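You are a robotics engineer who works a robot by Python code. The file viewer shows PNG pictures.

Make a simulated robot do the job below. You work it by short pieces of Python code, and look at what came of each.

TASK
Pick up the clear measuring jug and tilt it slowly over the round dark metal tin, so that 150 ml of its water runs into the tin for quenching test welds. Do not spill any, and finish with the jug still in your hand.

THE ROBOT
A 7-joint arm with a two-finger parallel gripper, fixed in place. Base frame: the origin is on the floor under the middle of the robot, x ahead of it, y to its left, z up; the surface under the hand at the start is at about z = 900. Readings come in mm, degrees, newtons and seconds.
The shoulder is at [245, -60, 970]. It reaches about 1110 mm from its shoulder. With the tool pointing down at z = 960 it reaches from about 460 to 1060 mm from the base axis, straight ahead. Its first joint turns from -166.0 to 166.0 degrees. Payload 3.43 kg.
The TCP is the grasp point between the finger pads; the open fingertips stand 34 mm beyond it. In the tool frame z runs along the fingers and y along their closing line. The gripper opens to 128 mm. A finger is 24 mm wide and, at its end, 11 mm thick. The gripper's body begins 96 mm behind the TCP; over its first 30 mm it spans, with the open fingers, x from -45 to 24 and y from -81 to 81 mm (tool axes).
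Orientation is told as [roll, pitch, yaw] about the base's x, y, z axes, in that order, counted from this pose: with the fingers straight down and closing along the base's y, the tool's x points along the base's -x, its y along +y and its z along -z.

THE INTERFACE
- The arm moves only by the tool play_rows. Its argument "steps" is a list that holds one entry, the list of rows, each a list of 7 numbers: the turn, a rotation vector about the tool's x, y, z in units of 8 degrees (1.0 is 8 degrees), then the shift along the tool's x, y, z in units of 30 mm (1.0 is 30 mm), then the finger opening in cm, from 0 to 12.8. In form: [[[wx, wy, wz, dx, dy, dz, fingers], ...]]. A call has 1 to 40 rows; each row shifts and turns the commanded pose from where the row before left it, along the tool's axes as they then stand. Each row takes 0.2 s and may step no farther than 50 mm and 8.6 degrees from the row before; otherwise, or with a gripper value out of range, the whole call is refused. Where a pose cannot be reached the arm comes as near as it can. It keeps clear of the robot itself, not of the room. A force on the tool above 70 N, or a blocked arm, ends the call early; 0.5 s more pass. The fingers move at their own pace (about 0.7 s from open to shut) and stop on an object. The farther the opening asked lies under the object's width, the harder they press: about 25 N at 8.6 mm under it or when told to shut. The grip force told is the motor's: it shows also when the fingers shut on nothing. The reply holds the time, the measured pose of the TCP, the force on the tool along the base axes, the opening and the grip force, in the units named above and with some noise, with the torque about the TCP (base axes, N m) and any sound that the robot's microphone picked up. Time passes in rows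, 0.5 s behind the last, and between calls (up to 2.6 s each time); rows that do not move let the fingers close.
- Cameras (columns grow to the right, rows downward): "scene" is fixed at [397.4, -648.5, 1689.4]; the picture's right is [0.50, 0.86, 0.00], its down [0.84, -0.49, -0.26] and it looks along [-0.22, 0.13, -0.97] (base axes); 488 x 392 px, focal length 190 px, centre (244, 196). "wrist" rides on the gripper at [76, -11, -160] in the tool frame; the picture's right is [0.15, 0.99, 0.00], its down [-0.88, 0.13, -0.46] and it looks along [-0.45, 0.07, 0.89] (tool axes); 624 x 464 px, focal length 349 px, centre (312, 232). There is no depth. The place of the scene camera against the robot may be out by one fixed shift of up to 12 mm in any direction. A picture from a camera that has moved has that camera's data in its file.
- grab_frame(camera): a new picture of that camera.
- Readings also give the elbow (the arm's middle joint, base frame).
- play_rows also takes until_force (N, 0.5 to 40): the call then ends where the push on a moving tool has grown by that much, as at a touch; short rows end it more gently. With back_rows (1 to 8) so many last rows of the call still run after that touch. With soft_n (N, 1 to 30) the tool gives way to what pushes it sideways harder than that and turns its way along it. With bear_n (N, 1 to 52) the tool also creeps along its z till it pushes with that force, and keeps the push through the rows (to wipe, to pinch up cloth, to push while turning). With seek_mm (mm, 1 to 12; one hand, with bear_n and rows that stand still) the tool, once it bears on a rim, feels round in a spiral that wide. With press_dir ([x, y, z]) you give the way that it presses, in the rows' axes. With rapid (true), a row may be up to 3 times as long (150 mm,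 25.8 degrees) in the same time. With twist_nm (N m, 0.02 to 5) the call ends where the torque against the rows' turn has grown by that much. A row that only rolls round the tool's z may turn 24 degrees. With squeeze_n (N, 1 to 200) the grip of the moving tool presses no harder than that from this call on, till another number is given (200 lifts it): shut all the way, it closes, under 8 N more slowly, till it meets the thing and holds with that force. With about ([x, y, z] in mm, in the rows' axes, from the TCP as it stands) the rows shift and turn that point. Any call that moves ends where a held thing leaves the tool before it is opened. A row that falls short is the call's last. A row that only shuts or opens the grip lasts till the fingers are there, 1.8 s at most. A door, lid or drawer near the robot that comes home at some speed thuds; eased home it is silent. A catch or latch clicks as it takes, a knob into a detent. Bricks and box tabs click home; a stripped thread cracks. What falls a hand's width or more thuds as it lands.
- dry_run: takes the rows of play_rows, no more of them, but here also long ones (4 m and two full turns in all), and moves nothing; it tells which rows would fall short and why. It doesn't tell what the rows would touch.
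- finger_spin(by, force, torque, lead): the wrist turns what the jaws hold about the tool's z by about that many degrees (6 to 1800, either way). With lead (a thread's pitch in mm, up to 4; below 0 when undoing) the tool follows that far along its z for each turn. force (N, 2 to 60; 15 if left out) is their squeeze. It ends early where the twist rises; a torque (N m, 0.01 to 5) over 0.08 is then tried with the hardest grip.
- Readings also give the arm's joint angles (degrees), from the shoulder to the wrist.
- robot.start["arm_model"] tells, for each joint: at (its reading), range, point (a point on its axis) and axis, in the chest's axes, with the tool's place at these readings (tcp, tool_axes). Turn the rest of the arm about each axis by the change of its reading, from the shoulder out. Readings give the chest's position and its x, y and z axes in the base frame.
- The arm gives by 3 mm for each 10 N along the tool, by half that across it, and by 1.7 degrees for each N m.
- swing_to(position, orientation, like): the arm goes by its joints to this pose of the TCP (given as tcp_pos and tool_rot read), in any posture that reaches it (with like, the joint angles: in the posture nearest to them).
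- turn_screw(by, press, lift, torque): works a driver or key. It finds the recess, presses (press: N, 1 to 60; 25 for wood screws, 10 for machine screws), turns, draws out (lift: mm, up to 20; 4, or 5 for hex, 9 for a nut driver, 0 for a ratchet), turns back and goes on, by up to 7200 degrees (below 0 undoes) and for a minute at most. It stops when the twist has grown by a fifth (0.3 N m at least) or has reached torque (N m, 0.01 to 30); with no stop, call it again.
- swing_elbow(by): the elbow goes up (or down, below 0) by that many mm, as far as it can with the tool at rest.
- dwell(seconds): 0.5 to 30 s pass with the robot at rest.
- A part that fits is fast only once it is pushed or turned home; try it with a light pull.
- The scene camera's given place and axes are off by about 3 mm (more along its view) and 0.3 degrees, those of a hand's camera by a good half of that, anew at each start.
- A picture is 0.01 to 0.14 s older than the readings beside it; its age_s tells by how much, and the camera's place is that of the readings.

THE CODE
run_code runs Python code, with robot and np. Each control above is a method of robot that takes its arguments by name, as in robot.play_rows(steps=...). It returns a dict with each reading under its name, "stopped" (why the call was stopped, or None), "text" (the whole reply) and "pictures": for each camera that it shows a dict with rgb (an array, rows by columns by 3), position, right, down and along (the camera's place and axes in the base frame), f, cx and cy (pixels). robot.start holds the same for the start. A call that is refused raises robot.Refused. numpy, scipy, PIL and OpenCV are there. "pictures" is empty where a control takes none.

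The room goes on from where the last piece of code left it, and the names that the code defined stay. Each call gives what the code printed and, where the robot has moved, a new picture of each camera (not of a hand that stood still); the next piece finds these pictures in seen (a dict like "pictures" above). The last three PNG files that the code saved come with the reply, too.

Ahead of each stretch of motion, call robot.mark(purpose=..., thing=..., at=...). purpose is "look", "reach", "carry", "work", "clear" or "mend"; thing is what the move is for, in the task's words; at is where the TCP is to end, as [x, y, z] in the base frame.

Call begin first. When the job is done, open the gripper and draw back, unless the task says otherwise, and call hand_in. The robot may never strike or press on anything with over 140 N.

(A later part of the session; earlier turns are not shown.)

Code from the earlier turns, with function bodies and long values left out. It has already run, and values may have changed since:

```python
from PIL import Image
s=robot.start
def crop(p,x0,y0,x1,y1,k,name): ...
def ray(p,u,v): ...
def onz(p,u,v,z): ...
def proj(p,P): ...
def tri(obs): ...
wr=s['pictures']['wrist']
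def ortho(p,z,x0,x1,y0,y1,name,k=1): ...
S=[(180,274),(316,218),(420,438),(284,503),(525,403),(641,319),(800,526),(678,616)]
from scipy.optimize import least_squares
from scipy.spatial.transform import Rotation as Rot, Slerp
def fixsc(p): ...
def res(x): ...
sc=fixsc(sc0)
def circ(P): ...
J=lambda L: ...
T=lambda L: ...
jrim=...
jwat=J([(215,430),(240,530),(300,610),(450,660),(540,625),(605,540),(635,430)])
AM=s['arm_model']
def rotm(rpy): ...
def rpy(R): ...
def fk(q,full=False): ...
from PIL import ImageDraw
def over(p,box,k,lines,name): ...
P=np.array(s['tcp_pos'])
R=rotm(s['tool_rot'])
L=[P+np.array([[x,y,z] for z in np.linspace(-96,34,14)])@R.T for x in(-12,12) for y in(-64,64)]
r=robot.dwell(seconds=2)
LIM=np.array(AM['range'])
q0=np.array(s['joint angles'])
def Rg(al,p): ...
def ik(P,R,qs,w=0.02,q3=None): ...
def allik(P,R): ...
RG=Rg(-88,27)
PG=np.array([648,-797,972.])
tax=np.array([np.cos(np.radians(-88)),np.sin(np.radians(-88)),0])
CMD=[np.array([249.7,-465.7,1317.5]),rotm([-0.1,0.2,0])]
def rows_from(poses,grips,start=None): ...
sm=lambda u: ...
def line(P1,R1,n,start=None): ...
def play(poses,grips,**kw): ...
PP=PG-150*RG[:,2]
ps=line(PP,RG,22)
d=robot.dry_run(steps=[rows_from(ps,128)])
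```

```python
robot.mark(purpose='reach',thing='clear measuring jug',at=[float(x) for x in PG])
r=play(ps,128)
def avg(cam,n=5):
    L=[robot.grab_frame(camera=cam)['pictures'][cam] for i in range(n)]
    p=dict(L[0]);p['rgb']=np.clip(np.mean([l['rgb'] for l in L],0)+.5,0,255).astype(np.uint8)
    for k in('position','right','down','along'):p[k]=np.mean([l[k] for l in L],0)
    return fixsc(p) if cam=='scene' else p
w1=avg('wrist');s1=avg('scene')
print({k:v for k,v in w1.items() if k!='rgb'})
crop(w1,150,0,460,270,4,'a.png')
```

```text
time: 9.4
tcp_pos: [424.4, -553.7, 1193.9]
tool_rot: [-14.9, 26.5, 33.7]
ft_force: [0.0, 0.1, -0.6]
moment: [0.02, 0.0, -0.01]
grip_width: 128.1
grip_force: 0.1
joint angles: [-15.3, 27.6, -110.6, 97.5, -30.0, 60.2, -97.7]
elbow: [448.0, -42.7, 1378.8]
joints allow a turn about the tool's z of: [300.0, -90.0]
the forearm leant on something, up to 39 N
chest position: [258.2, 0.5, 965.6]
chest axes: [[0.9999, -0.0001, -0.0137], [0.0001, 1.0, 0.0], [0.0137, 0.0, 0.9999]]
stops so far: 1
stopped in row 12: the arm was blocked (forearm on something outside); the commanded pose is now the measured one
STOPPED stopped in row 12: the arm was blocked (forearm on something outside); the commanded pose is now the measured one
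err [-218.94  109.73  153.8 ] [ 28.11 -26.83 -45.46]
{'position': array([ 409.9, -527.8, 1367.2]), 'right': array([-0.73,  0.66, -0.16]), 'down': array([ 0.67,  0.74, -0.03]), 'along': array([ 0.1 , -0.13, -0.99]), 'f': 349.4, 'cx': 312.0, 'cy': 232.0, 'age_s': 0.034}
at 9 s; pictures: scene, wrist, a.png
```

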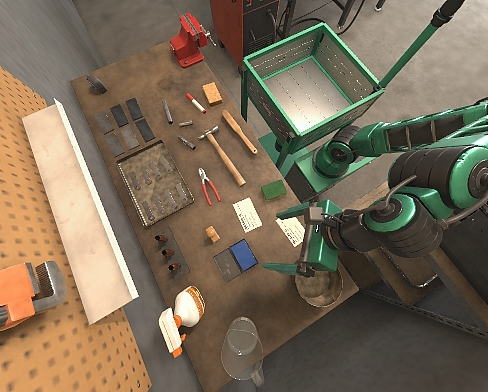

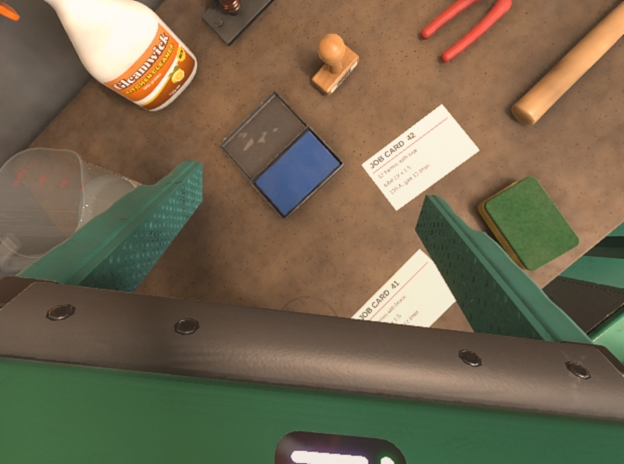

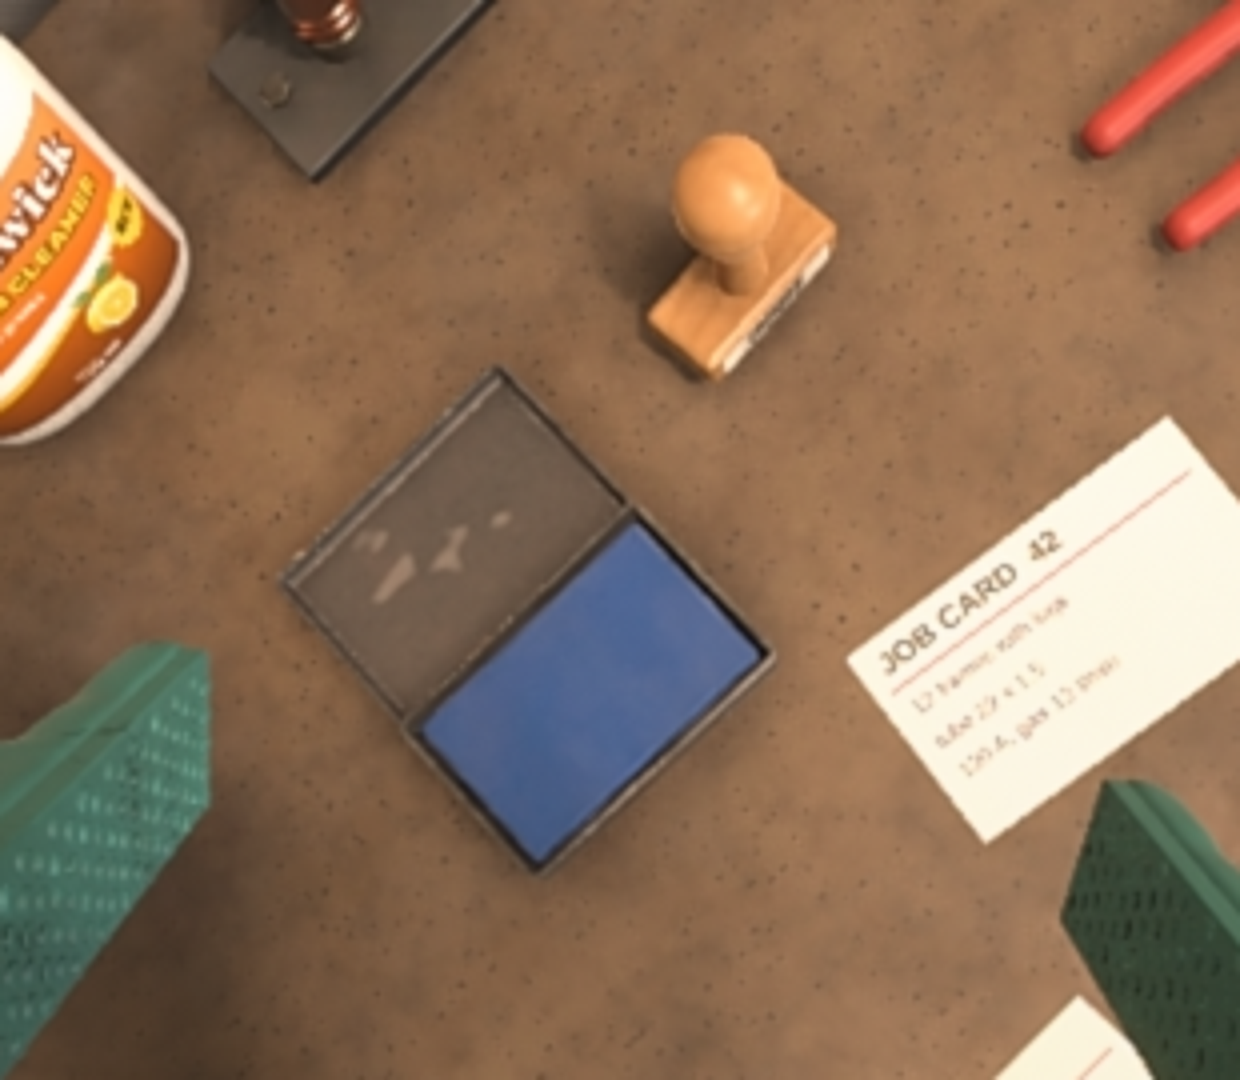

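```python
print({k:v for k,v in d.items() if k!='pictures'})
crop(s1,290,90,488,340,5,'a.png');crop(sc,290,90,488,340,5,'b.png')
crop(w1,0,130,200,300,6,'c.png')
q=np.array(r['joint angles']);print(fk(q,True))
print('post foot wrist',onz(wr,405,170,0), 'scene line',[onz(sc,320,226,z).round(0) for z in(0,100)],[onz(sc,486,176,z).round(0) for z in(1200,1250,1300,1350)])
print('other post',onz(sc,361,291,0),onz(sc,361,291,100))
```

```text
{'stopped': None, 'text': 'every row is in reach', 'every row is in reach': ''}
(array([ 407.8 , -552.87, 1198.47]), array([[-0.75, -0.63, -0.2 ],
       [-0.5 ,  0.74, -0.45],
       [ 0.43, -0.24, -0.87]]), array([[ 244.83,  -59.4 ,  819.27],
       [ 244.83,  -59.36,  969.28],
       [ 305.89,  -42.69, 1090.46],
       [ 446.32,  -44.48, 1379.94],
       [ 428.99, -360.38, 1431.76],
       [ 459.19, -439.71, 1416.52],
       [ 444.86, -471.31, 1355.7 ]]))
post foot wrist [558.5  -17.27   0.  ] scene line [array([579.,  22.,   0.]), array([568., -18., 100.])] [array([ 562.,   13., 1200.]), array([ 544.,  -55., 1250.]), array([ 527., -123., 1300.]), array([ 509., -191., 1350.])]
other post [1169.65   -0.68    0.  ] [1123.4   -38.82  100.  ]
at 9 s; pictures: a.png, b.png, c.png
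```

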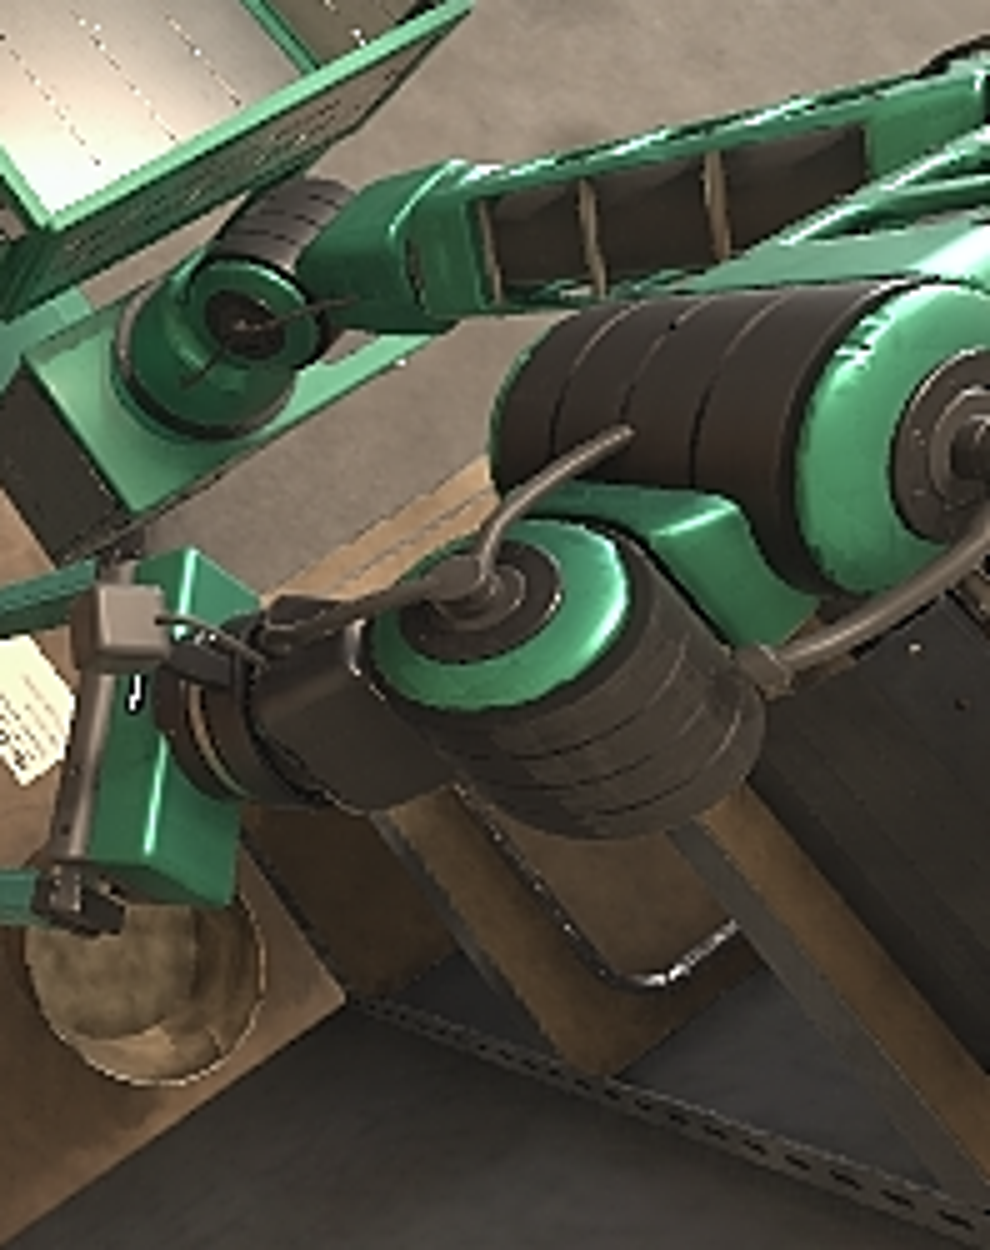

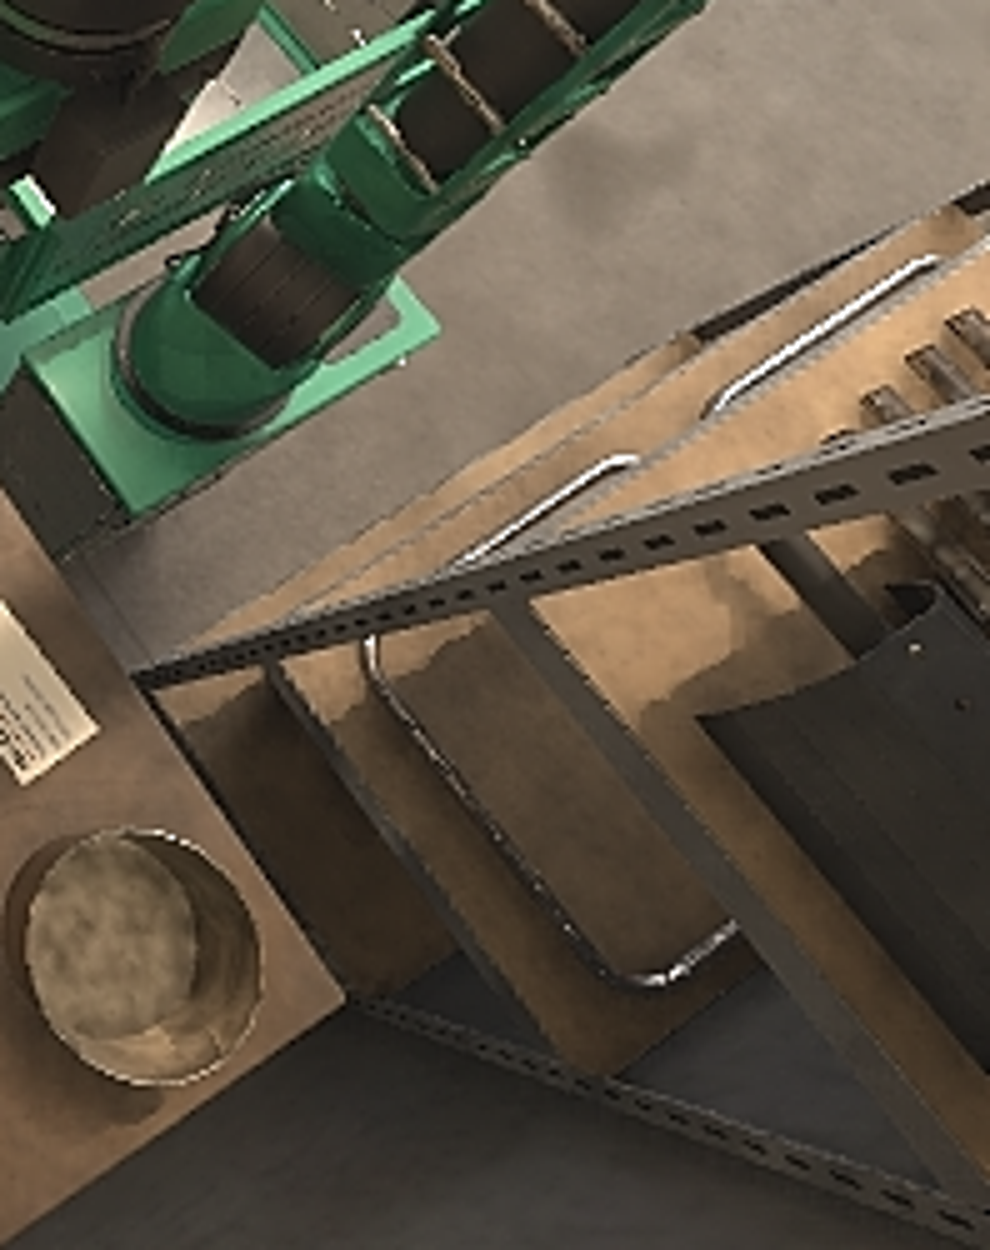

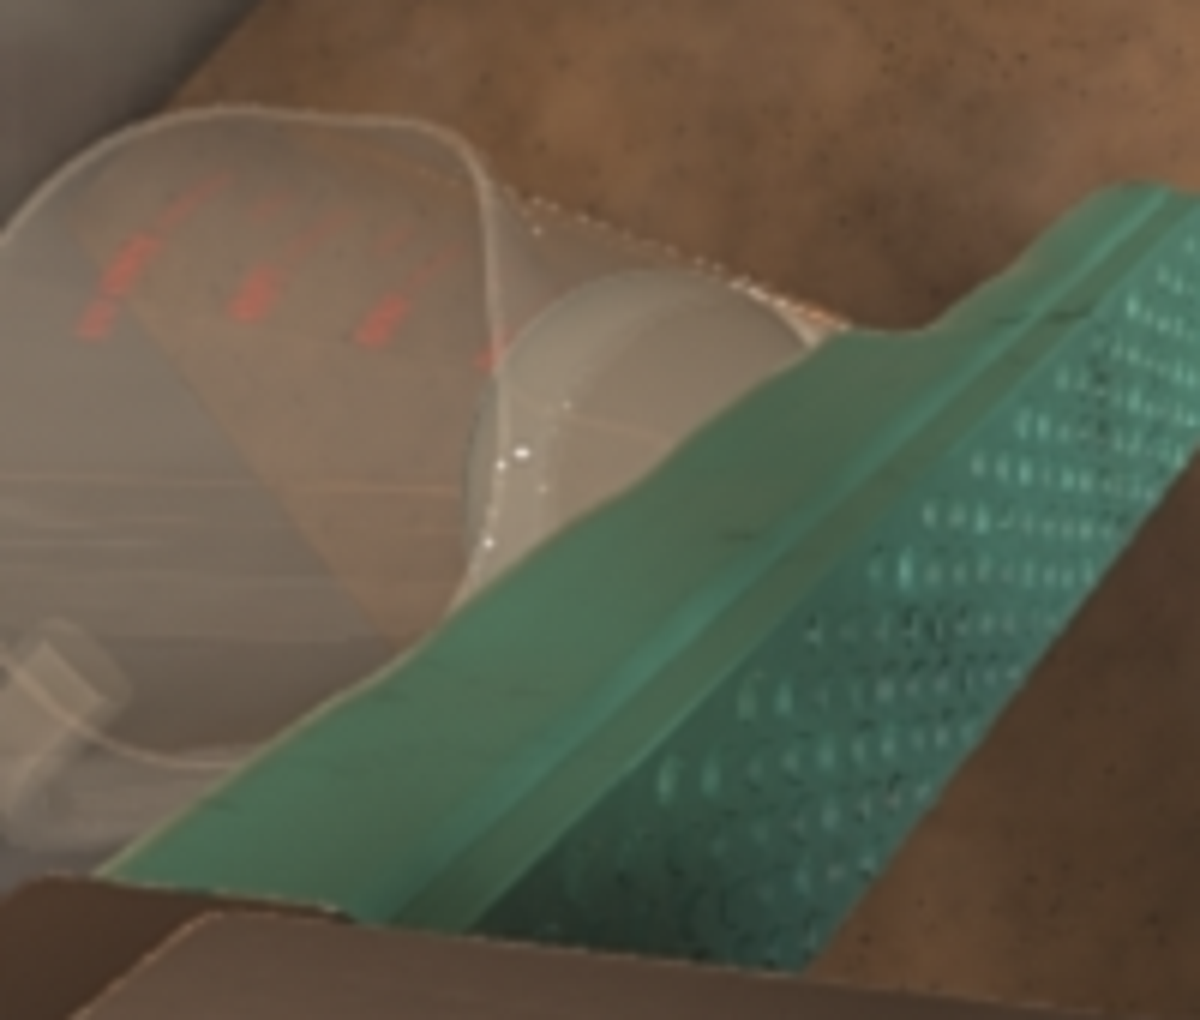

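```python
q1=np.array(r['joint angles']);Pm,Rm=fk(q1)
def jac(q):
    p,R=fk(q);Jm=np.zeros((6,7))
    for i in range(7):
        qq=q.copy();qq[i]+=0.01;p2,R2=fk(qq)
        Jm[:3,i]=(p2-p)/1000/np.radians(0.01);Jm[3:,i]=Rot.from_matrix(R2@R.T).as_rotvec()/np.radians(0.01)
    return Jm
def step_to(q,P,R,n=4,Wt=np.ones(7)):
    q=q.copy()
    for i in range(n):
        p,r_=fk(q);e=np.r_[(P-p)/1000,Rot.from_matrix(R@r_.T).as_rotvec()]
        q+=np.degrees(Wt*(np.linalg.pinv(jac(q)*Wt)@e))
    return q
def manifold(q,sgn,n,st=8):
    P,R=fk(q);out=[];prev=None
    for i in range(n):
        v=np.linalg.svd(jac(q))[2][-1]
        if prev is None: v*=np.sign(v[2])*sgn
        elif v@prev<0:v=-v
        prev=v;q=step_to(q+v*st,P,R);out.append(q)
    return out
mid=LIM.mean(1);hr=(LIM[:,1]-LIM[:,0])/2
for q in manifold(q1,-1,5)[::-1]+[q1]+manifold(q1,1,18,14):
    Jm=jac(q)
    print(q.round(0),fk(q,True)[2][3].round(0),'mid2 %.2f mid4 %.3f d0 %.0f man %.4f'%((((q-mid)/hr)**2).sum(),(((q-mid)/hr)**4).sum(),np.linalg.norm(q-q0),np.sqrt(np.linalg.det(Jm@Jm.T))))
print('minnorm')
q=q0.copy()
for P_,R_ in ps:
    q=step_to(q,P_+[-17,0,3],R_);print(q.round(0),fk(q,True)[2][3].round(0))
```

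```text
[  -3.   38. -118.   94.  -62.   54.  -82.] [ 511.  -82. 1341.] mid2 1.75 mid4 0.812 d0 159 man 0.0641
[  -6.   36. -116.   95.  -55.   56.  -85.] [ 498.  -72. 1350.] mid2 1.66 mid4 0.705 d0 155 man 0.0632
[  -8.   34. -115.   96.  -49.   57.  -88.] [ 486.  -63. 1358.] mid2 1.58 mid4 0.628 d0 153 man 0.0621
[ -11.   32. -113.   96.  -43.   58.  -91.] [ 473.  -55. 1366.] mid2 1.51 mid4 0.576 d0 150 man 0.0607
[ -13.   30. -112.   97.  -36.   59.  -94.] [ 460.  -49. 1373.] mid2 1.45 mid4 0.544 d0 148 man 0.0589
[ -15.   28. -111.   98.  -30.   60.  -98.] [ 446.  -44. 1380.] mid2 1.41 mid4 0.526 d0 147 man 0.0566
[ -19.   24. -108.   98.  -19.   61. -103.] [ 423.  -39. 1390.] mid2 1.36 mid4 0.518 d0 145 man 0.0516
[ -22.   21. -105.   99.   -7.   62. -109.] [ 399.  -39. 1400.] mid2 1.34 mid4 0.523 d0 145 man 0.0453
[ -25.   17. -102.   99.    4.   62. -115.] [ 376.  -42. 1408.] mid2 1.36 mid4 0.531 d0 145 man 0.0379
[ -27.   13.  -98.   98.   16.   61. -121.] [ 353.  -50. 1414.] mid2 1.40 mid4 0.539 d0 145 man 0.0300
[ -27.   10.  -93.   98.   26.   61. -126.] [ 332.  -61. 1419.] mid2 1.45 mid4 0.549 d0 145 man 0.0232
[ -24.    7.  -85.   97.   35.   60. -131.] [ 315.  -73. 1421.] mid2 1.49 mid4 0.560 d0 142 man 0.0207
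[ -18.    5.  -76.   97.   41.   59. -134.] [ 303.  -83. 1423.] mid2 1.49 mid4 0.568 d0 135 man 0.0240
[ -10.    4.  -66.   96.   44.   58. -135.] [ 297.  -89. 1423.] mid2 1.46 mid4 0.575 d0 127 man 0.0300
[  -0.    3.  -55.   96.   47.   58. -136.] [ 293.  -93. 1423.] mid2 1.44 mid4 0.582 d0 119 man 0.0362
[   9.    3.  -45.   96.   48.   57. -137.] [ 290.  -96. 1423.] mid2 1.42 mid4 0.592 d0 111 man 0.0416
[  18.    2.  -35.   96.   49.   57. -138.] [ 287.  -99. 1423.] mid2 1.41 mid4 0.604 d0 104 man 0.0459
[  28.    2.  -25.   96.   50.   57. -138.] [ 286. -101. 1423.] mid2 1.41 mid4 0.617 d0 98 man 0.0489
[  38.    2.  -15.   95.   51.   57. -139.] [ 284. -103. 1423.] mid2 1.43 mid4 0.633 d0 94 man 0.0505
[  47.    2.   -5.   95.   52.   56. -139.] [ 282. -105. 1423.] mid2 1.47 mid4 0.651 d0 92 man 0.0507
[  57.    2.    6.   95.   53.   56. -140.] [ 280. -106. 1423.] mid2 1.52 mid4 0.673 d0 92 man 0.0493
[  66.    2.   16.   95.   54.   56. -140.] [ 279. -109. 1423.] mid2 1.59 mid4 0.703 d0 95 man 0.0465
[  76.    3.   26.   95.   55.   56. -141.] [ 276. -111. 1423.] mid2 1.68 mid4 0.744 d0 99 man 0.0424
[  85.    3.   36.   95.   57.   55. -141.] [ 274. -114. 1423.] mid2 1.79 mid4 0.800 d0 105 man 0.0372
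minnorm
[ 76.  -2. -15.  77.  -4. 104. -88.] [ 240.  -85. 1426.]
[ 77.  -2. -14.  78.  -8. 103. -85.] [ 240.  -84. 1426.]
[ 78.  -2. -12.  79. -17. 101. -78.] [ 241.  -83. 1426.]
[ 81.  -2. -10.  80. -32.  98. -66.] [ 242.  -88. 1426.]
[ 85.   1.  -7.  78. -59.  96. -43.] [ 245. -110. 1424.]
[ 81.   6.  -9.  73. -90.  97. -16.] [ 252. -151. 1418.]
[  75.   11.  -13.   69. -114.   98.    7.] [ 270. -186. 1408.]
[  72.   14.   -9.   69. -128.  104.   22.] [ 286. -206. 1401.]
[  70.   16.   -5.   72. -134.  113.   29.] [ 298. -214. 1397.]
[  67.   17.   -2.   76. -138.  121.   33.] [ 312. -221. 1392.]
[  64.   19.   -1.   80. -140.  130.   35.] [ 327. -227. 1387.]
[  61.   21.   -0.   83. -142.  139.   36.] [ 342. -235. 1381.]
[  58.   23.   -0.   87. -143.  147.   36.] [ 358. -243. 1373.]
[  56.   25.   -0.   89. -144.  155.   35.] [ 375. -252. 1364.]
[  54.   28.   -1.   91. -145.  162.   34.] [ 391. -262. 1353.]
[  52.   30.   -1.   92. -145.  169.   33.] [ 406. -271. 1342.]
[  51.   33.   -2.   93. -146.  174.   31.] [ 420. -280. 1330.]
[  50.   35.   -2.   93. -147.  179.   29.] [ 433. -288. 1319.]
[  50.   37.   -3.   93. -147.  183.   28.] [ 443. -294. 1309.]
[  49.   38.   -3.   93. -148.  185.   27.] [ 450. -299. 1301.]
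[  49.   39.   -3.   93. -148.  187.   26.] [ 455. -302. 1295.]
[  49.   40.   -3.   93. -148.  188.   26.] [ 457. -303. 1293.]
at 9 s; pictures: none, as the robot has not moved
```

```python
C1=lambda L:[(a/6,130+b/6) for a,b in L]
wrim=C1([(2,238),(60,175),(130,128),(200,108),(50,705),(110,750),(180,767),(470,590),(490,530)])
for z in(1030,1035,1040,1045):
    c=circ([onz(sc,*q,z) for q in jrim]);print(z,c,circ([onz(w1,*q,z) for q in wrim]))
print('spout',tri([(w1,*C1([(462,142)])[0]),(sc,*J([(245,308)])[0])]))
for (a,b),(c,d_) in zip([(1168,416),(984,845),(846,660)],[S[0],S[2],S[3]]):
    print(onz(w1,150+a/4,b/4,900.5),onz(sc,210+c/8,170+d_/8,900.5))
def elbow_clear(q):
    P,R,pts=fk(q,True);ax=np.cross(pts[3]-pts[2],pts[4]-pts[3]);ax/=np.linalg.norm(ax)
    u=np.cross(ax,[0,0,1.]);u/=np.linalg.norm(u);v=np.cross(ax,u);th=np.linspace(0,2*np.pi,24)
    X=np.concatenate([pts[3]+h*ax+55*(np.outer(np.cos(th),u)+np.outer(np.sin(th),v)) for h in(-85,0,85)])
    return np.hypot(np.maximum(555-X[:,0],0),np.maximum(-17-X[:,1],0)).min()
OFF=np.array([-17,0,4.])
qp,e=ik(PP+OFF,RG,np.array([45,25,10,106,48,-2,-152.]),0.001,12);print(qp,e)
for u in np.r_[0,0.03,0.06,np.linspace(0.1,1,10)]:
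    q=q1+(qp-q1)*u;P,R,pts=fk(q,True);print(round(u,2),(P-OFF).round(0),R[:,2],pts[3].round(0),round(elbow_clear(q)))
```

```text
1030 (array([ 651.4, -798.7,   60.4]), np.float64(0.5)) (array([ 655.3, -807.6,   62.1]), np.float64(0.6))
1035 (array([ 649.4, -797.5,   59.9]), np.float64(0.5)) (array([ 651.6, -803.5,   61.2]), np.float64(0.6))
1040 (array([ 647.5, -796.3,   59.4]), np.float64(0.5)) (array([ 648. , -799.3,   60.3]), np.float64(0.6))
1045 (array([ 645.5, -795.1,   59. ]), np.float64(0.5)) (array([ 644.3, -795.2,   59.3]), np.float64(0.6))
spout (array([ 572.58, -796.39, 1048.99]), [array([-0.6,  0.9]), array([-0.3, -0.3])])
[ 221.94 -595.94  900.5 ] [ 220.45 -597.53  900.5 ]
[ 357.67 -533.1   900.5 ] [ 356.74 -533.63  900.5 ]
[ 348.88 -609.01  900.5 ] [ 349.97 -610.1   900.5 ]
[  48.17   22.91   12.    107.61   46.67   -3.33 -152.53] 1.4753722255349822e-06
0.0 [ 425. -553. 1194.] [-0.2  -0.45 -0.87] [ 446.  -44. 1380.] 12
0.03 [ 434. -565. 1182.] [-0.2  -0.46 -0.87] [ 448.  -52. 1379.] 12
0.06 [ 443. -576. 1170.] [-0.19 -0.47 -0.86] [ 450.  -59. 1379.] 12
0.1 [ 454. -589. 1155.] [-0.18 -0.48 -0.86] [ 451.  -68. 1378.] 15
0.2 [ 480. -620. 1116.] [-0.17 -0.52 -0.84] [ 454.  -91. 1375.] 26
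0.3 [ 503. -643. 1080.] [-0.15 -0.56 -0.82] [ 453. -113. 1373.] 40
0.4 [ 525. -661. 1049.] [-0.13 -0.6  -0.79] [ 451. -133. 1371.] 55
0.5 [ 546. -672. 1025.] [-0.11 -0.64 -0.76] [ 446. -151. 1370.] 72
0.6 [ 567. -679. 1009.] [-0.09 -0.69 -0.72] [ 439. -168. 1369.] 91
0.7 [ 587. -681. 1001.] [-0.07 -0.74 -0.67] [ 430. -183. 1369.] 111
0.8 [ 607. -679. 1004.] [-0.04 -0.79 -0.61] [ 420. -195. 1370.] 132
0.9 [ 626. -673. 1017.] [-0.01 -0.84 -0.54] [ 408. -205. 1371.] 153
1.0 [ 643. -663. 1040.] [ 0.03 -0.89 -0.45] [ 394. -214. 1373.] 165
at 9 s; pictures: none, as the robot has not moved
```

```python
JC=np.array([645.,-795,900]);TC=np.array([616.,-481,900])
PG=np.array([645,-795,975.]);RG=Rg(-89,27)
PP=PG-190*RG[:,2]+[0,0,10]
def box(x,y,z,n=(3,3,5)):return np.array(np.meshgrid(np.linspace(*x,n[0]),np.linspace(*y,n[1]),np.linspace(*z,n[2]))).reshape(3,-1).T
def hand_pts(g=128):
    th=np.linspace(0,2*np.pi,16,endpoint=False)
    return np.concatenate([box((-12,12),(g/2,g/2+16),(-96,34),(3,2,14)),box((-12,12),(-g/2-16,-g/2),(-96,34),(3,2,14)),box((-45,24),(-81,81),(-140,-96),(6,12,4)),box((55,100),(-35,15),(-185,-140))]+[np.stack([rr*np.cos(th),rr*np.sin(th),0*th+z],1) for z,rr in((-150,48),(-180,48),(-210,65),(-250,80),(-290,70))])
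def cyl_clear(X,C,rad,top):
    return np.hypot(np.maximum(np.linalg.norm(X[:,:2]-C[:2],axis=1)-rad,0),np.maximum(X[:,2]-top,0)).min()
qp,e=ik(PP+OFF,RG,np.array([45,25,10,106,48,-2,-152.]),0.001,15);print(qp,e)
cl=[]
for u in np.linspace(0,1,21):
    q=q1+(qp-q1)*u;P,R,pts=fk(q,True);X=P-OFF+hand_pts()@R.T
    cl.append([elbow_clear(q),cyl_clear(X,JC,72,1050),cyl_clear(X,TC,80,992)])
cl=np.array(cl);print(cl.T.round(0))
if cl[:,0].min()>=cl[0,0]-1 and cl[:,1:].min()>30:
    robot.mark(purpose='reach',thing='clear measuring jug',at=[float(x) for x in PG])
    r=robot.swing_to(position=[float(x) for x in PP],orientation=[float(x) for x in rpy(RG)],like=[float(x) for x in qp]);print(r['text'])
    CMD[:]=[PP.copy(),RG.copy()]
    w2=avg('wrist');s2=avg('scene');crop(w2,170,0,420,220,5,'a.png')
    print(PP,rpy(RG))
```

```text
[  46.89   18.76   15.    109.37   50.99    0.51 -151.93] 1.2727278750347073e-06
[[ 12.  13.  17.  23.  29.  36.  43.  51.  59.  68.  77.  85.  95. 104. 114. 123. 132. 140. 146. 149. 151.]
 [213. 181. 152. 124.  99.  77.  59.  43.  30.  20.  13.   9.   8.  10.  16.  24.  31.  41.  51.  63.  78.]
 [215. 194. 176. 161. 148. 138. 129. 120. 104.  90.  77.  67.  58.  52.  48.  46.  48.  52.  60.  70.  83.]]
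at 9 s; pictures: none, as the robot has not moved
```

```python
for al,p,back,up,q3 in[(-89,27,190,45,15),(-89,27,220,30,15),(-89,33,200,20,15),(-89,33,220,10,15),(-89,33,220,10,0),(-89,33,200,20,-10),(-85,33,210,20,10),(-89,36,200,20,10)]:
    Rx=Rg(al,p);Px=PG-back*Rx[:,2]+[0,0,up]
    qp,e=ik(Px+OFF,Rx,np.array([45,25,10,106,48,-2,-152.]),0.001,q3);cl=[];zs=[]
    for u in np.linspace(0,1,21):
        q=q1+(qp-q1)*u;P,R,pts=fk(q,True);X=P-OFF+hand_pts()@R.T;zs.append(P[2])
        cl.append([elbow_clear(q),cyl_clear(X,JC,72,1050),cyl_clear(X,TC,80,992)])
    print((al,p,back,up,q3),Px.round(0),qp.round(0),np.min(cl,0).round(0),round(cl[-1][0]),round(min(zs)-zs[-1]))
```

```text
(-89, 27, 190, 45, 15) [ 642. -626. 1106.] [  47.   17.   15.  107.   51.    4. -155.] [12.  8. 72.] 150 -70
(-89, 27, 220, 30, 15) [ 642. -599. 1105.] [  45.   15.   15.  110.   53.    4. -153.] [12. 21. 66.] 141 -73
(-89, 33, 200, 20, 15) [ 642. -627. 1104.] [  49.   16.   15.  103.   47.   11. -158.] [12. 12. 83.] 155 -64
(-89, 33, 220, 10, 15) [ 642. -611. 1105.] [  47.   15.   15.  105.   48.   12. -157.] [12. 20. 81.] 150 -66
(-89, 33, 220, 10, 0) [ 642. -611. 1105.] [  35.   15.    0.  106.   44.   13. -156.] [12. 26. 91.] 131 -49
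(-89, 33, 200, 20, -10) [ 642. -627. 1104.] [  29.   16.  -10.  104.   39.   13. -155.] [ 12.  27. 104.] 121 -35
(-85, 33, 210, 20, 10) [ 630. -620. 1109.] [  47.   12.   10.  107.   41.   10. -160.] [12. 24. 90.] 156 -67
(-89, 36, 200, 20, 10) [ 642. -633. 1113.] [  46.   16.   10.  100.   44.   17. -160.] [ 12.  13. 101.] 153 -58
at 9 s; pictures: none, as the robot has not moved
```

```python
for al,p,Px,q3 in[(-89,36,(600,-590,1130),15),(-92,38,(580,-590,1135),15),(-92,36,(590,-595,1130),10),(-89,34,(615,-585,1130),10),(-95,40,(570,-590,1135),15),(-95,40,(570,-590,1135),25)]:
    Rx=Rg(al,p);Px=np.array(Px,float)
    qp,e=ik(Px+OFF,Rx,np.array([45,25,10,106,48,-2,-152.]),0.001,q3);cl=[];zs=[]
    for u in np.linspace(0,1,21):
        q=q1+(qp-q1)*u;P,R,pts=fk(q,True);X=P-OFF+hand_pts()@R.T;zs.append(P[2])
        cl.append([elbow_clear(q),cyl_clear(X,JC,72,1050),cyl_clear(X,TC,80,992)])
    print((al,p,q3),Px.round(0),qp.round(0),np.min(cl,0).round(0),round(cl[-1][0]),round(min(zs)-zs[-1]))
```

```text
(-89, 36, 15) [ 600. -590. 1130.] [  50.    8.   15.  108.   45.   17. -159.] [12. 42. 97.] 162 -83
(-92, 38, 15) [ 580. -590. 1135.] [  52.    8.   15.  107.   46.   21. -160.] [ 12.  46. 101.] 165 -84
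(-92, 36, 10) [ 590. -595. 1130.] [  46.    9.   10.  108.   46.   18. -158.] [ 12.  41. 104.] 156 -76
(-89, 34, 10) [ 615. -585. 1130.] [  44.    9.   10.  108.   46.   15. -158.] [12. 40. 92.] 150 -78
(-95, 40, 15) [ 570. -590. 1135.] [  52.    8.   15.  106.   47.   24. -159.] [ 12.  47. 103.] 165 -81
(-95, 40, 25) [ 570. -590. 1135.] [  60.    8.   25.  106.   49.   23. -160.] [ 12.  45. 100.] 173 -92
at 9 s; pictures: none, as the robot has not moved
```

```python
Rx=Rg(-89,34);Px=np.array([605,-588,1128.])
qp,e=ik(Px+OFF,Rx,np.array([45,25,10,106,48,-2,-152.]),0.001,12);print(qp)
robot.mark(purpose='reach',thing='clear measuring jug',at=[float(x) for x in PG])
try:
    r=robot.swing_to(position=[float(x) for x in Px],orientation=[float(x) for x in rpy(Rx)],like=[float(x) for x in qp]);print(r['text'])
    CMD[:]=[Px.copy(),Rx.copy()]
    w2=avg('wrist');s2=avg('scene');crop(w2,150,0,380,220,5,'a.png')
    print(Px,rpy(Rx))
except robot.Refused as ex: print('refused',ex)
```

```text
[  46.48    8.59   12.    109.39   45.56   14.53 -157.97]
time: 14.6
tcp_pos: [605.1, -587.4, 1128.0]
tool_rot: [0.2, 55.9, 91.2]
ft_force: [0.8, -0.7, -0.4]
moment: [0.01, -0.01, -0.01]
grip_width: 128.1
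grip_force: 0.0
joint angles: [43.7, 8.3, 8.8, 109.0, 44.7, 15.1, -157.5]
elbow: [327.5, -131.2, 1416.2]
chest position: [258.0, 0.5, 965.6]
chest axes: [[0.9999, -0.0001, -0.0136], [0.0001, 1.0, 0.0], [0.0136, 0.0, 0.9999]]
stops so far: 1
[ 605. -588. 1128.] [ 0. 56. 91.]
at 15 s; pictures: scene, wrist, a.png
```

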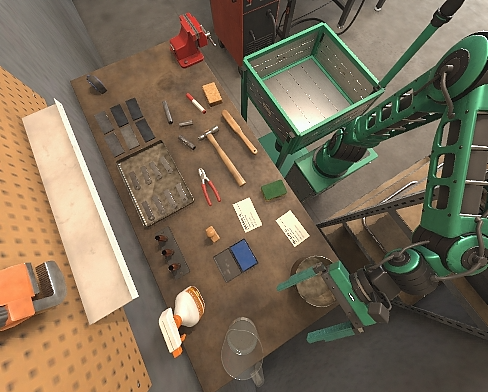

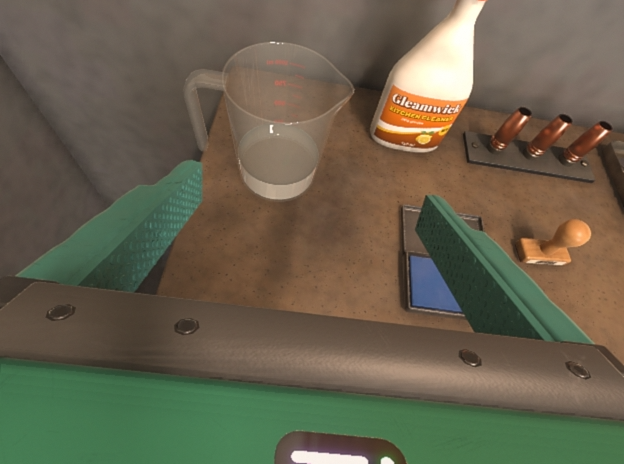

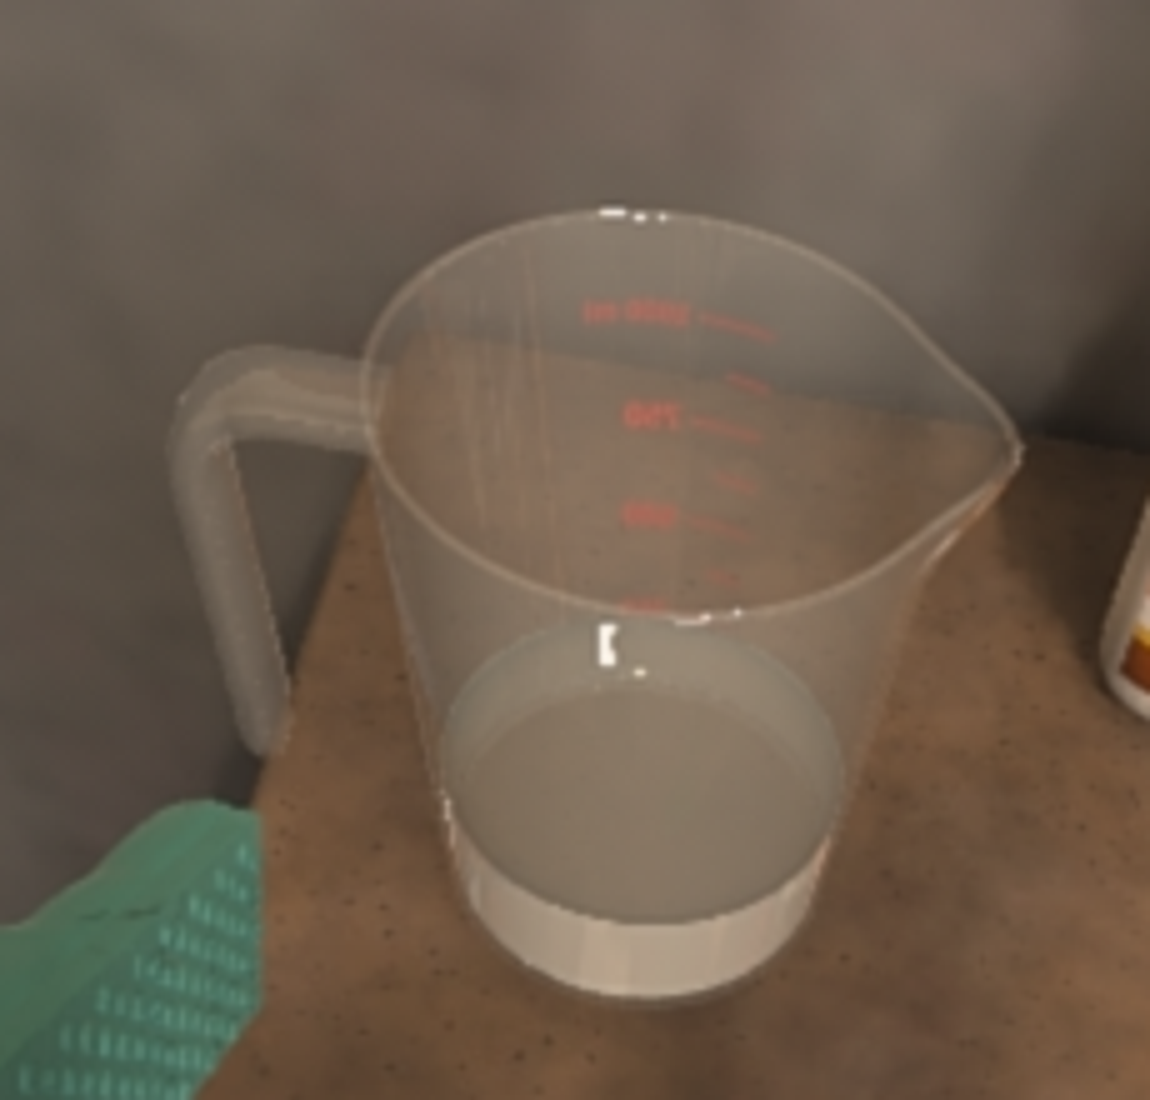

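```python
Pw=np.array(s['tcp_pos']);Rw=rotm(s['tool_rot'])
print({k:v for k,v in w2.items() if k!='rgb'})
C2=lambda L:[(150+a/5,b/5) for a,b in L]
w2rim=C2([(612,212),(700,218),(780,241),(500,234),(430,275),(380,335),(366,385),(380,455),(430,525),(500,575),(600,610),(690,620),(770,610)])
w2base=C2([(480,920),(530,972),(590,1002),(650,1009),(720,997),(780,958),(815,905)])
w2wb=C2([(485,920),(530,963),(590,989),(650,996),(720,983),(775,950),(808,905)])
w2wat=C2([(445,770),(462,835),(520,888),(580,914),(650,924),(720,915),(790,880),(835,820),(840,760),(810,700),(750,650),(560,630),(490,670),(455,720)])
w2bot=C2([(470,780),(520,722),(580,695),(700,697),(770,738),(815,795)])
w1wat=C1([(465,450),(490,375),(540,315),(600,278),(660,270),(730,285),(800,335)])
for z in(1040,1045,1050):
    print(z,circ([onz(sc,*q,z) for q in jrim]),circ([onz(w1,*q,z) for q in wrim]),circ([onz(w2,*q,z) for q in w2rim]))
print('base',circ([onz(w2,*q,900) for q in w2base]))
for z in(902,904,906):print('wb',z,circ([onz(w2,*q,z) for q in w2wb+w2bot]))
for z in(930,934,938):print('wat',z,circ([onz(w2,*q,z) for q in w2wat]),circ([onz(w1,*q,z) for q in w1wat]),circ([onz(sc,*q,z) for q in jwat]))
print('spout',tri([(w1,*C1([(462,142)])[0]),(sc,*J([(245,308)])[0]),(w2,*C2([(1019,452)])[0])]))
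def ony(p,u,v,y):
    o,d=ray(p,u,v); return o+d*(y-o[1])/d[1]
print('handle end',tri([(w2,*C2([(262,740)])[0]),(sc,*J([(650,775)])[0])]))
print('handle top',tri([(w2,*C2([(370,400)])[0]),(sc,*J([(590,905)])[0]),(w1,*C1([(75,680)])[0])]))
for q in[(172,450),(232,445),(200,570),(262,560),(240,720),(290,700),(262,755),(378,480),(405,640),(440,800),(925,570),(880,710),(840,830),(300,400),(1019,452),(960,520)]:print(q,ony(w2,*C2([q])[0],-795))
for (a,b),(c,d_) in zip([(402.5,205.5),(406,310)],[(25,698),(385,742)]):pass
```

```text
{'position': array([ 615.4, -498.3, 1279.3]), 'right': array([-0.99, -0.1 ,  0.12]), 'down': array([-0.15,  0.87, -0.47]), 'along': array([-0.06, -0.49, -0.87]), 'f': 349.4, 'cx': 312.0, 'cy': 232.0, 'age_s': 0.05}
1040 (array([ 647.5, -796.3,   59.4]), np.float64(0.5)) (array([ 648. , -799.3,   60.3]), np.float64(0.6)) (array([ 644.6, -801.1,   60.2]), np.float64(0.8))
1045 (array([ 645.5, -795.1,   59. ]), np.float64(0.5)) (array([ 644.3, -795.2,   59.3]), np.float64(0.6)) (array([ 644. , -794.7,   58.9]), np.float64(0.8))
1050 (array([ 643.5, -793.9,   58.5]), np.float64(0.5)) (array([ 640.7, -791. ,   58.4]), np.float64(0.6)) (array([ 643.4, -788.4,   57.7]), np.float64(0.8))
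base (array([ 643.4, -793.7,   47.7]), np.float64(0.5))
wb 902 (array([ 644.8, -800.9,   51.3]), np.float64(1.9))
wb 904 (array([ 644.6, -799.3,   51. ]), np.float64(1.9))
wb 906 (array([ 644.5, -797.7,   50.8]), np.float64(1.9))
wat 930 (array([ 645.1, -801. ,   50.6]), np.float64(1.1)) (array([ 648.8, -800.7,   50.8]), np.float64(0.4)) (array([ 649.6, -797.9,   51.1]), np.float64(0.6))
wat 934 (array([ 644.8, -797.6,   50.1]), np.float64(1.1)) (array([ 646.6, -798.2,   50.3]), np.float64(0.4)) (array([ 648.2, -797.1,   50.8]), np.float64(0.6))
wat 938 (array([ 644.4, -794.1,   49.5]), np.float64(1.1)) (array([ 644.4, -795.7,   49.9]), np.float64(0.4)) (array([ 646.9, -796.3,   50.6]), np.float64(0.6))
spout (array([ 573.58, -797.44, 1046.07]), [array([0.5, 1.5]), array([-0.3, -0.2]), array([ 0.1, -0.8])])
handle end (array([ 740.27, -789.16,  929.98]), [array([-0.1, -0. ]), array([ 0., -0.])])
handle top (array([ 703.37, -789.95, 1036.05]), [array([-0.2,  0.7]), array([ 0. , -0.2]), array([-1.1, -0.3])])
(172, 450) [ 748.48 -795.   1011.41]
(232, 445) [ 735.21 -795.   1015.41]
(200, 570) [ 748.54 -795.    978.33]
(262, 560) [ 733.56 -795.    984.52]
(240, 720) [ 747.32 -795.    929.26]
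(290, 700) [ 733.35 -795.    939.67]
(262, 755) [ 743.62 -795.    917.05]
(378, 480) [ 704.86 -795.   1012.72]
(405, 640) [ 702.73 -795.    966.83]
(440, 800) [ 697.95 -795.    910.33]
(925, 570) [ 586.8  -795.   1013.46]
(880, 710) [ 589.61 -795.    969.47]
(840, 830) [ 592.87 -795.    923.92]
(300, 400) [ 719.13 -795.   1029.75]
(1019, 452) [ 573.86 -795.   1046.98]
(960, 520) [ 582.05 -795.   1028.1 ]
at 15 s; pictures: none, as the robot has not moved
```

```python
JC=np.array([644.3,-795,900]);AL=-87.5
RG=Rg(AL,27);PG=JC+[0,0,68]-7*RG[:,2]
def bez(ctrl,R1,n,start=None,prof=sm):
    P,R=start or CMD;w=Rot.from_matrix(R1@R.T).as_rotvec();out=[]
    for i in range(1,n+1):
        u=prof(i/n);c=np.array([P]+list(ctrl),float)
        while len(c)>1:c=c[:-1]*(1-u)+c[1:]*u
        out.append((c[0],Rot.from_rotvec(w*u).as_matrix()@R))
    return out
PP=PG-85*RG[:,2]
ps=bez([PP-50*RG[:,2],PP],RG,11)
for P_,R_ in ps+[(PG,RG)]:
    X=P_+hand_pts()@R_.T;print(P_.round(0),round(cyl_clear(X,JC,60,1046)),round(cyl_clear(X,TC,80,992)))
print(robot.dry_run(steps=[rows_from(ps+[(PG,RG)],128)])['text'])
robot.mark(purpose='reach',thing='clear measuring jug',at=[float(x) for x in PG])
r=play(ps,128)
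w3=avg('wrist');s3=avg('scene')
th=np.linspace(0,2*np.pi,60,endpoint=False)
ring=lambda C,rad,h:C+np.stack([rad*np.cos(th),rad*np.sin(th),0*th+h],1)
F=[PG+np.array([[x,y,z] for z in np.linspace(-30,34,10)])@RG.T for x in(-12,12) for y in(-64,64,-77)]
over(w3,(120,0,480,270),3,[ring(JC,59,145),ring(JC,47.7,0),ring(JC,49.8,37)]+F,'a.png')
```

```text
[ 607. -592. 1124.] 131 120
[ 611. -602. 1112.] 117 117
[ 616. -616. 1096.] 99 112
[ 622. -633. 1077.] 79 98
[ 628. -651. 1059.] 61 78
[ 633. -668. 1043.] 48 60
[ 637. -683. 1030.] 38 48
[ 639. -696. 1020.] 29 45
[ 640. -705. 1014.] 24 43
[ 641. -711. 1011.] 20 41
[ 641. -713. 1010.] 19 41
[ 644. -789.  971.] 4 21
every row is in reach
time: 17.1
tcp_pos: [640.9, -714.8, 1008.6]
tool_rot: [0.1, 62.8, 92.7]
ft_force: [-0.4, 0.1, 0.0]
moment: [0.01, 0.02, 0.04]
grip_width: 128.1
grip_force: 0.1
joint angles: [48.0, 27.6, 5.7, 103.4, 40.0, -5.5, -153.5]
elbow: [414.8, -241.6, 1354.7]
joints allow a turn about the tool's z of: [340.0, -20.0]
chest position: [258.1, 0.5, 965.5]
chest axes: [[0.9999, -0.0001, -0.0138], [0.0001, 1.0, 0.0001], [0.0138, -0.0001, 0.9999]]
stops so far: 1
err [ 0.18 -1.69 -1.17] [0.2  0.05 0.11]
at 17 s; pictures: scene, wrist, a.png
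```

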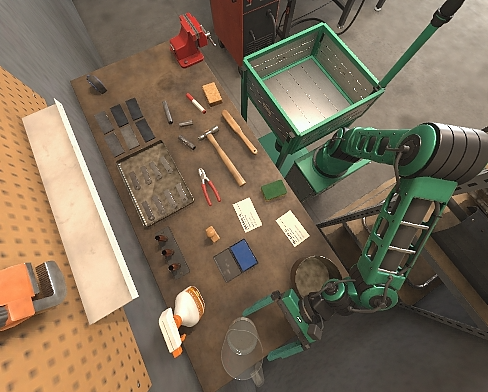

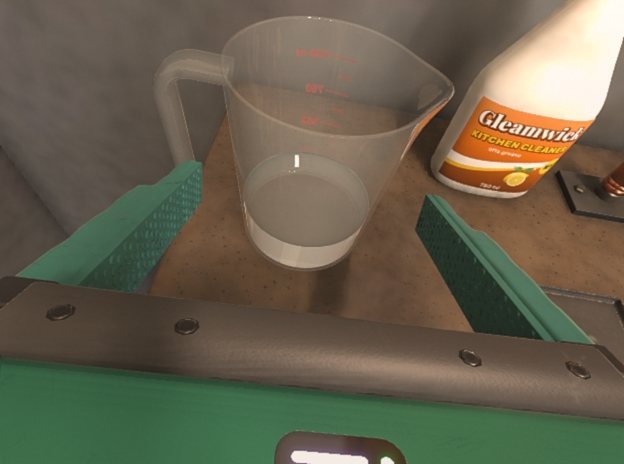

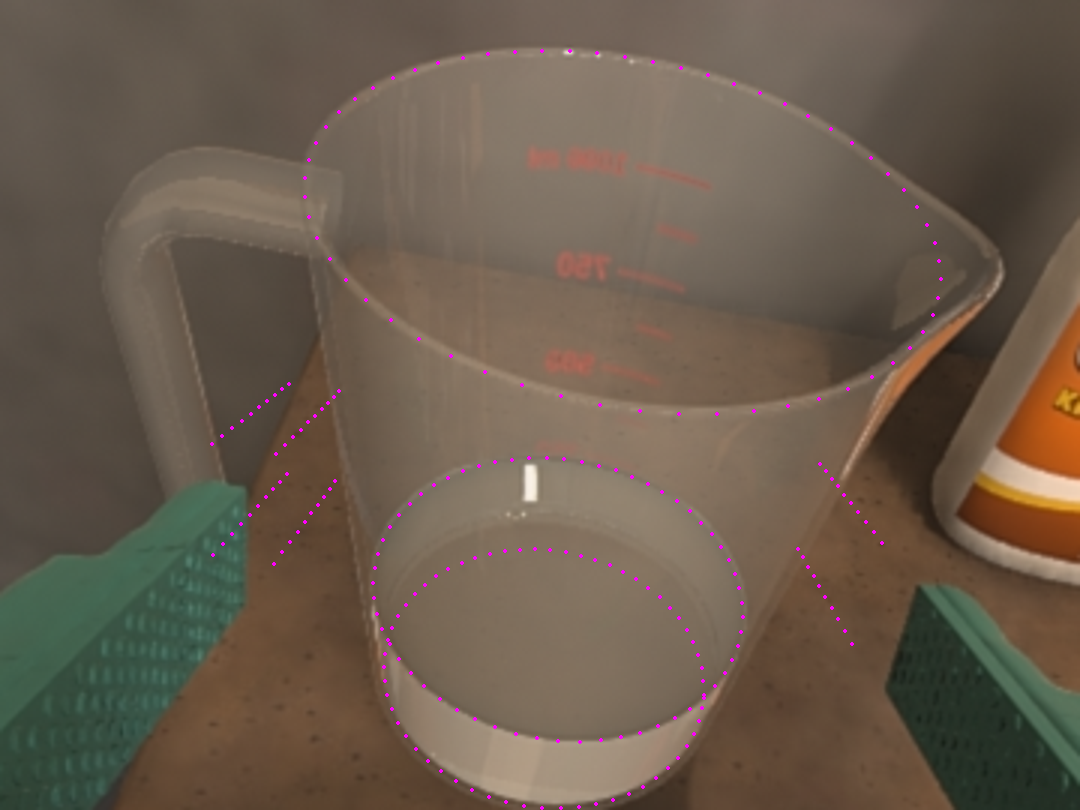

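```python
r=robot.dwell(seconds=8);print(r['text']);F0=np.array(r['mean force'])
def enh(p,box,k,name,lo=1,hi=99):
    x0,y0,x1,y1=box;a=p['rgb'][y0:y1,x0:x1].astype(float);l,h=np.percentile(a,[lo,hi]);a=np.clip((a-l)/(h-l),0,1)*255
    Image.fromarray(a.astype(np.uint8)).resize(((x1-x0)*k,(y1-y0)*k),Image.BICUBIC).save(name)
w3=avg('wrist',12)
enh(w3,(225,130,395,280),7,'a.png');enh(w3,(280,30,460,180),7,'b.png')
```

```text
time: 25.1
tcp_pos: [640.7, -714.6, 1008.6]
tool_rot: [0.1, 62.8, 92.7]
ft_force: [-0.7, 0.3, -0.4]
mean force: [-0.04, 0.06, -0.12]
moment: [0.03, 0.0, -0.03]
grip_width: 128.1
grip_force: 0.0
joint angles: [48.0, 27.6, 5.7, 103.5, 40.0, -5.5, -153.5]
elbow: [414.8, -241.6, 1354.7]
chest position: [258.1, 0.5, 965.6]
chest axes: [[0.9999, 0.0, -0.0137], [0.0, 1.0, 0.0001], [0.0137, -0.0001, 0.9999]]
stops so far: 1
at 25 s; pictures: scene, wrist, a.png, b.png
```

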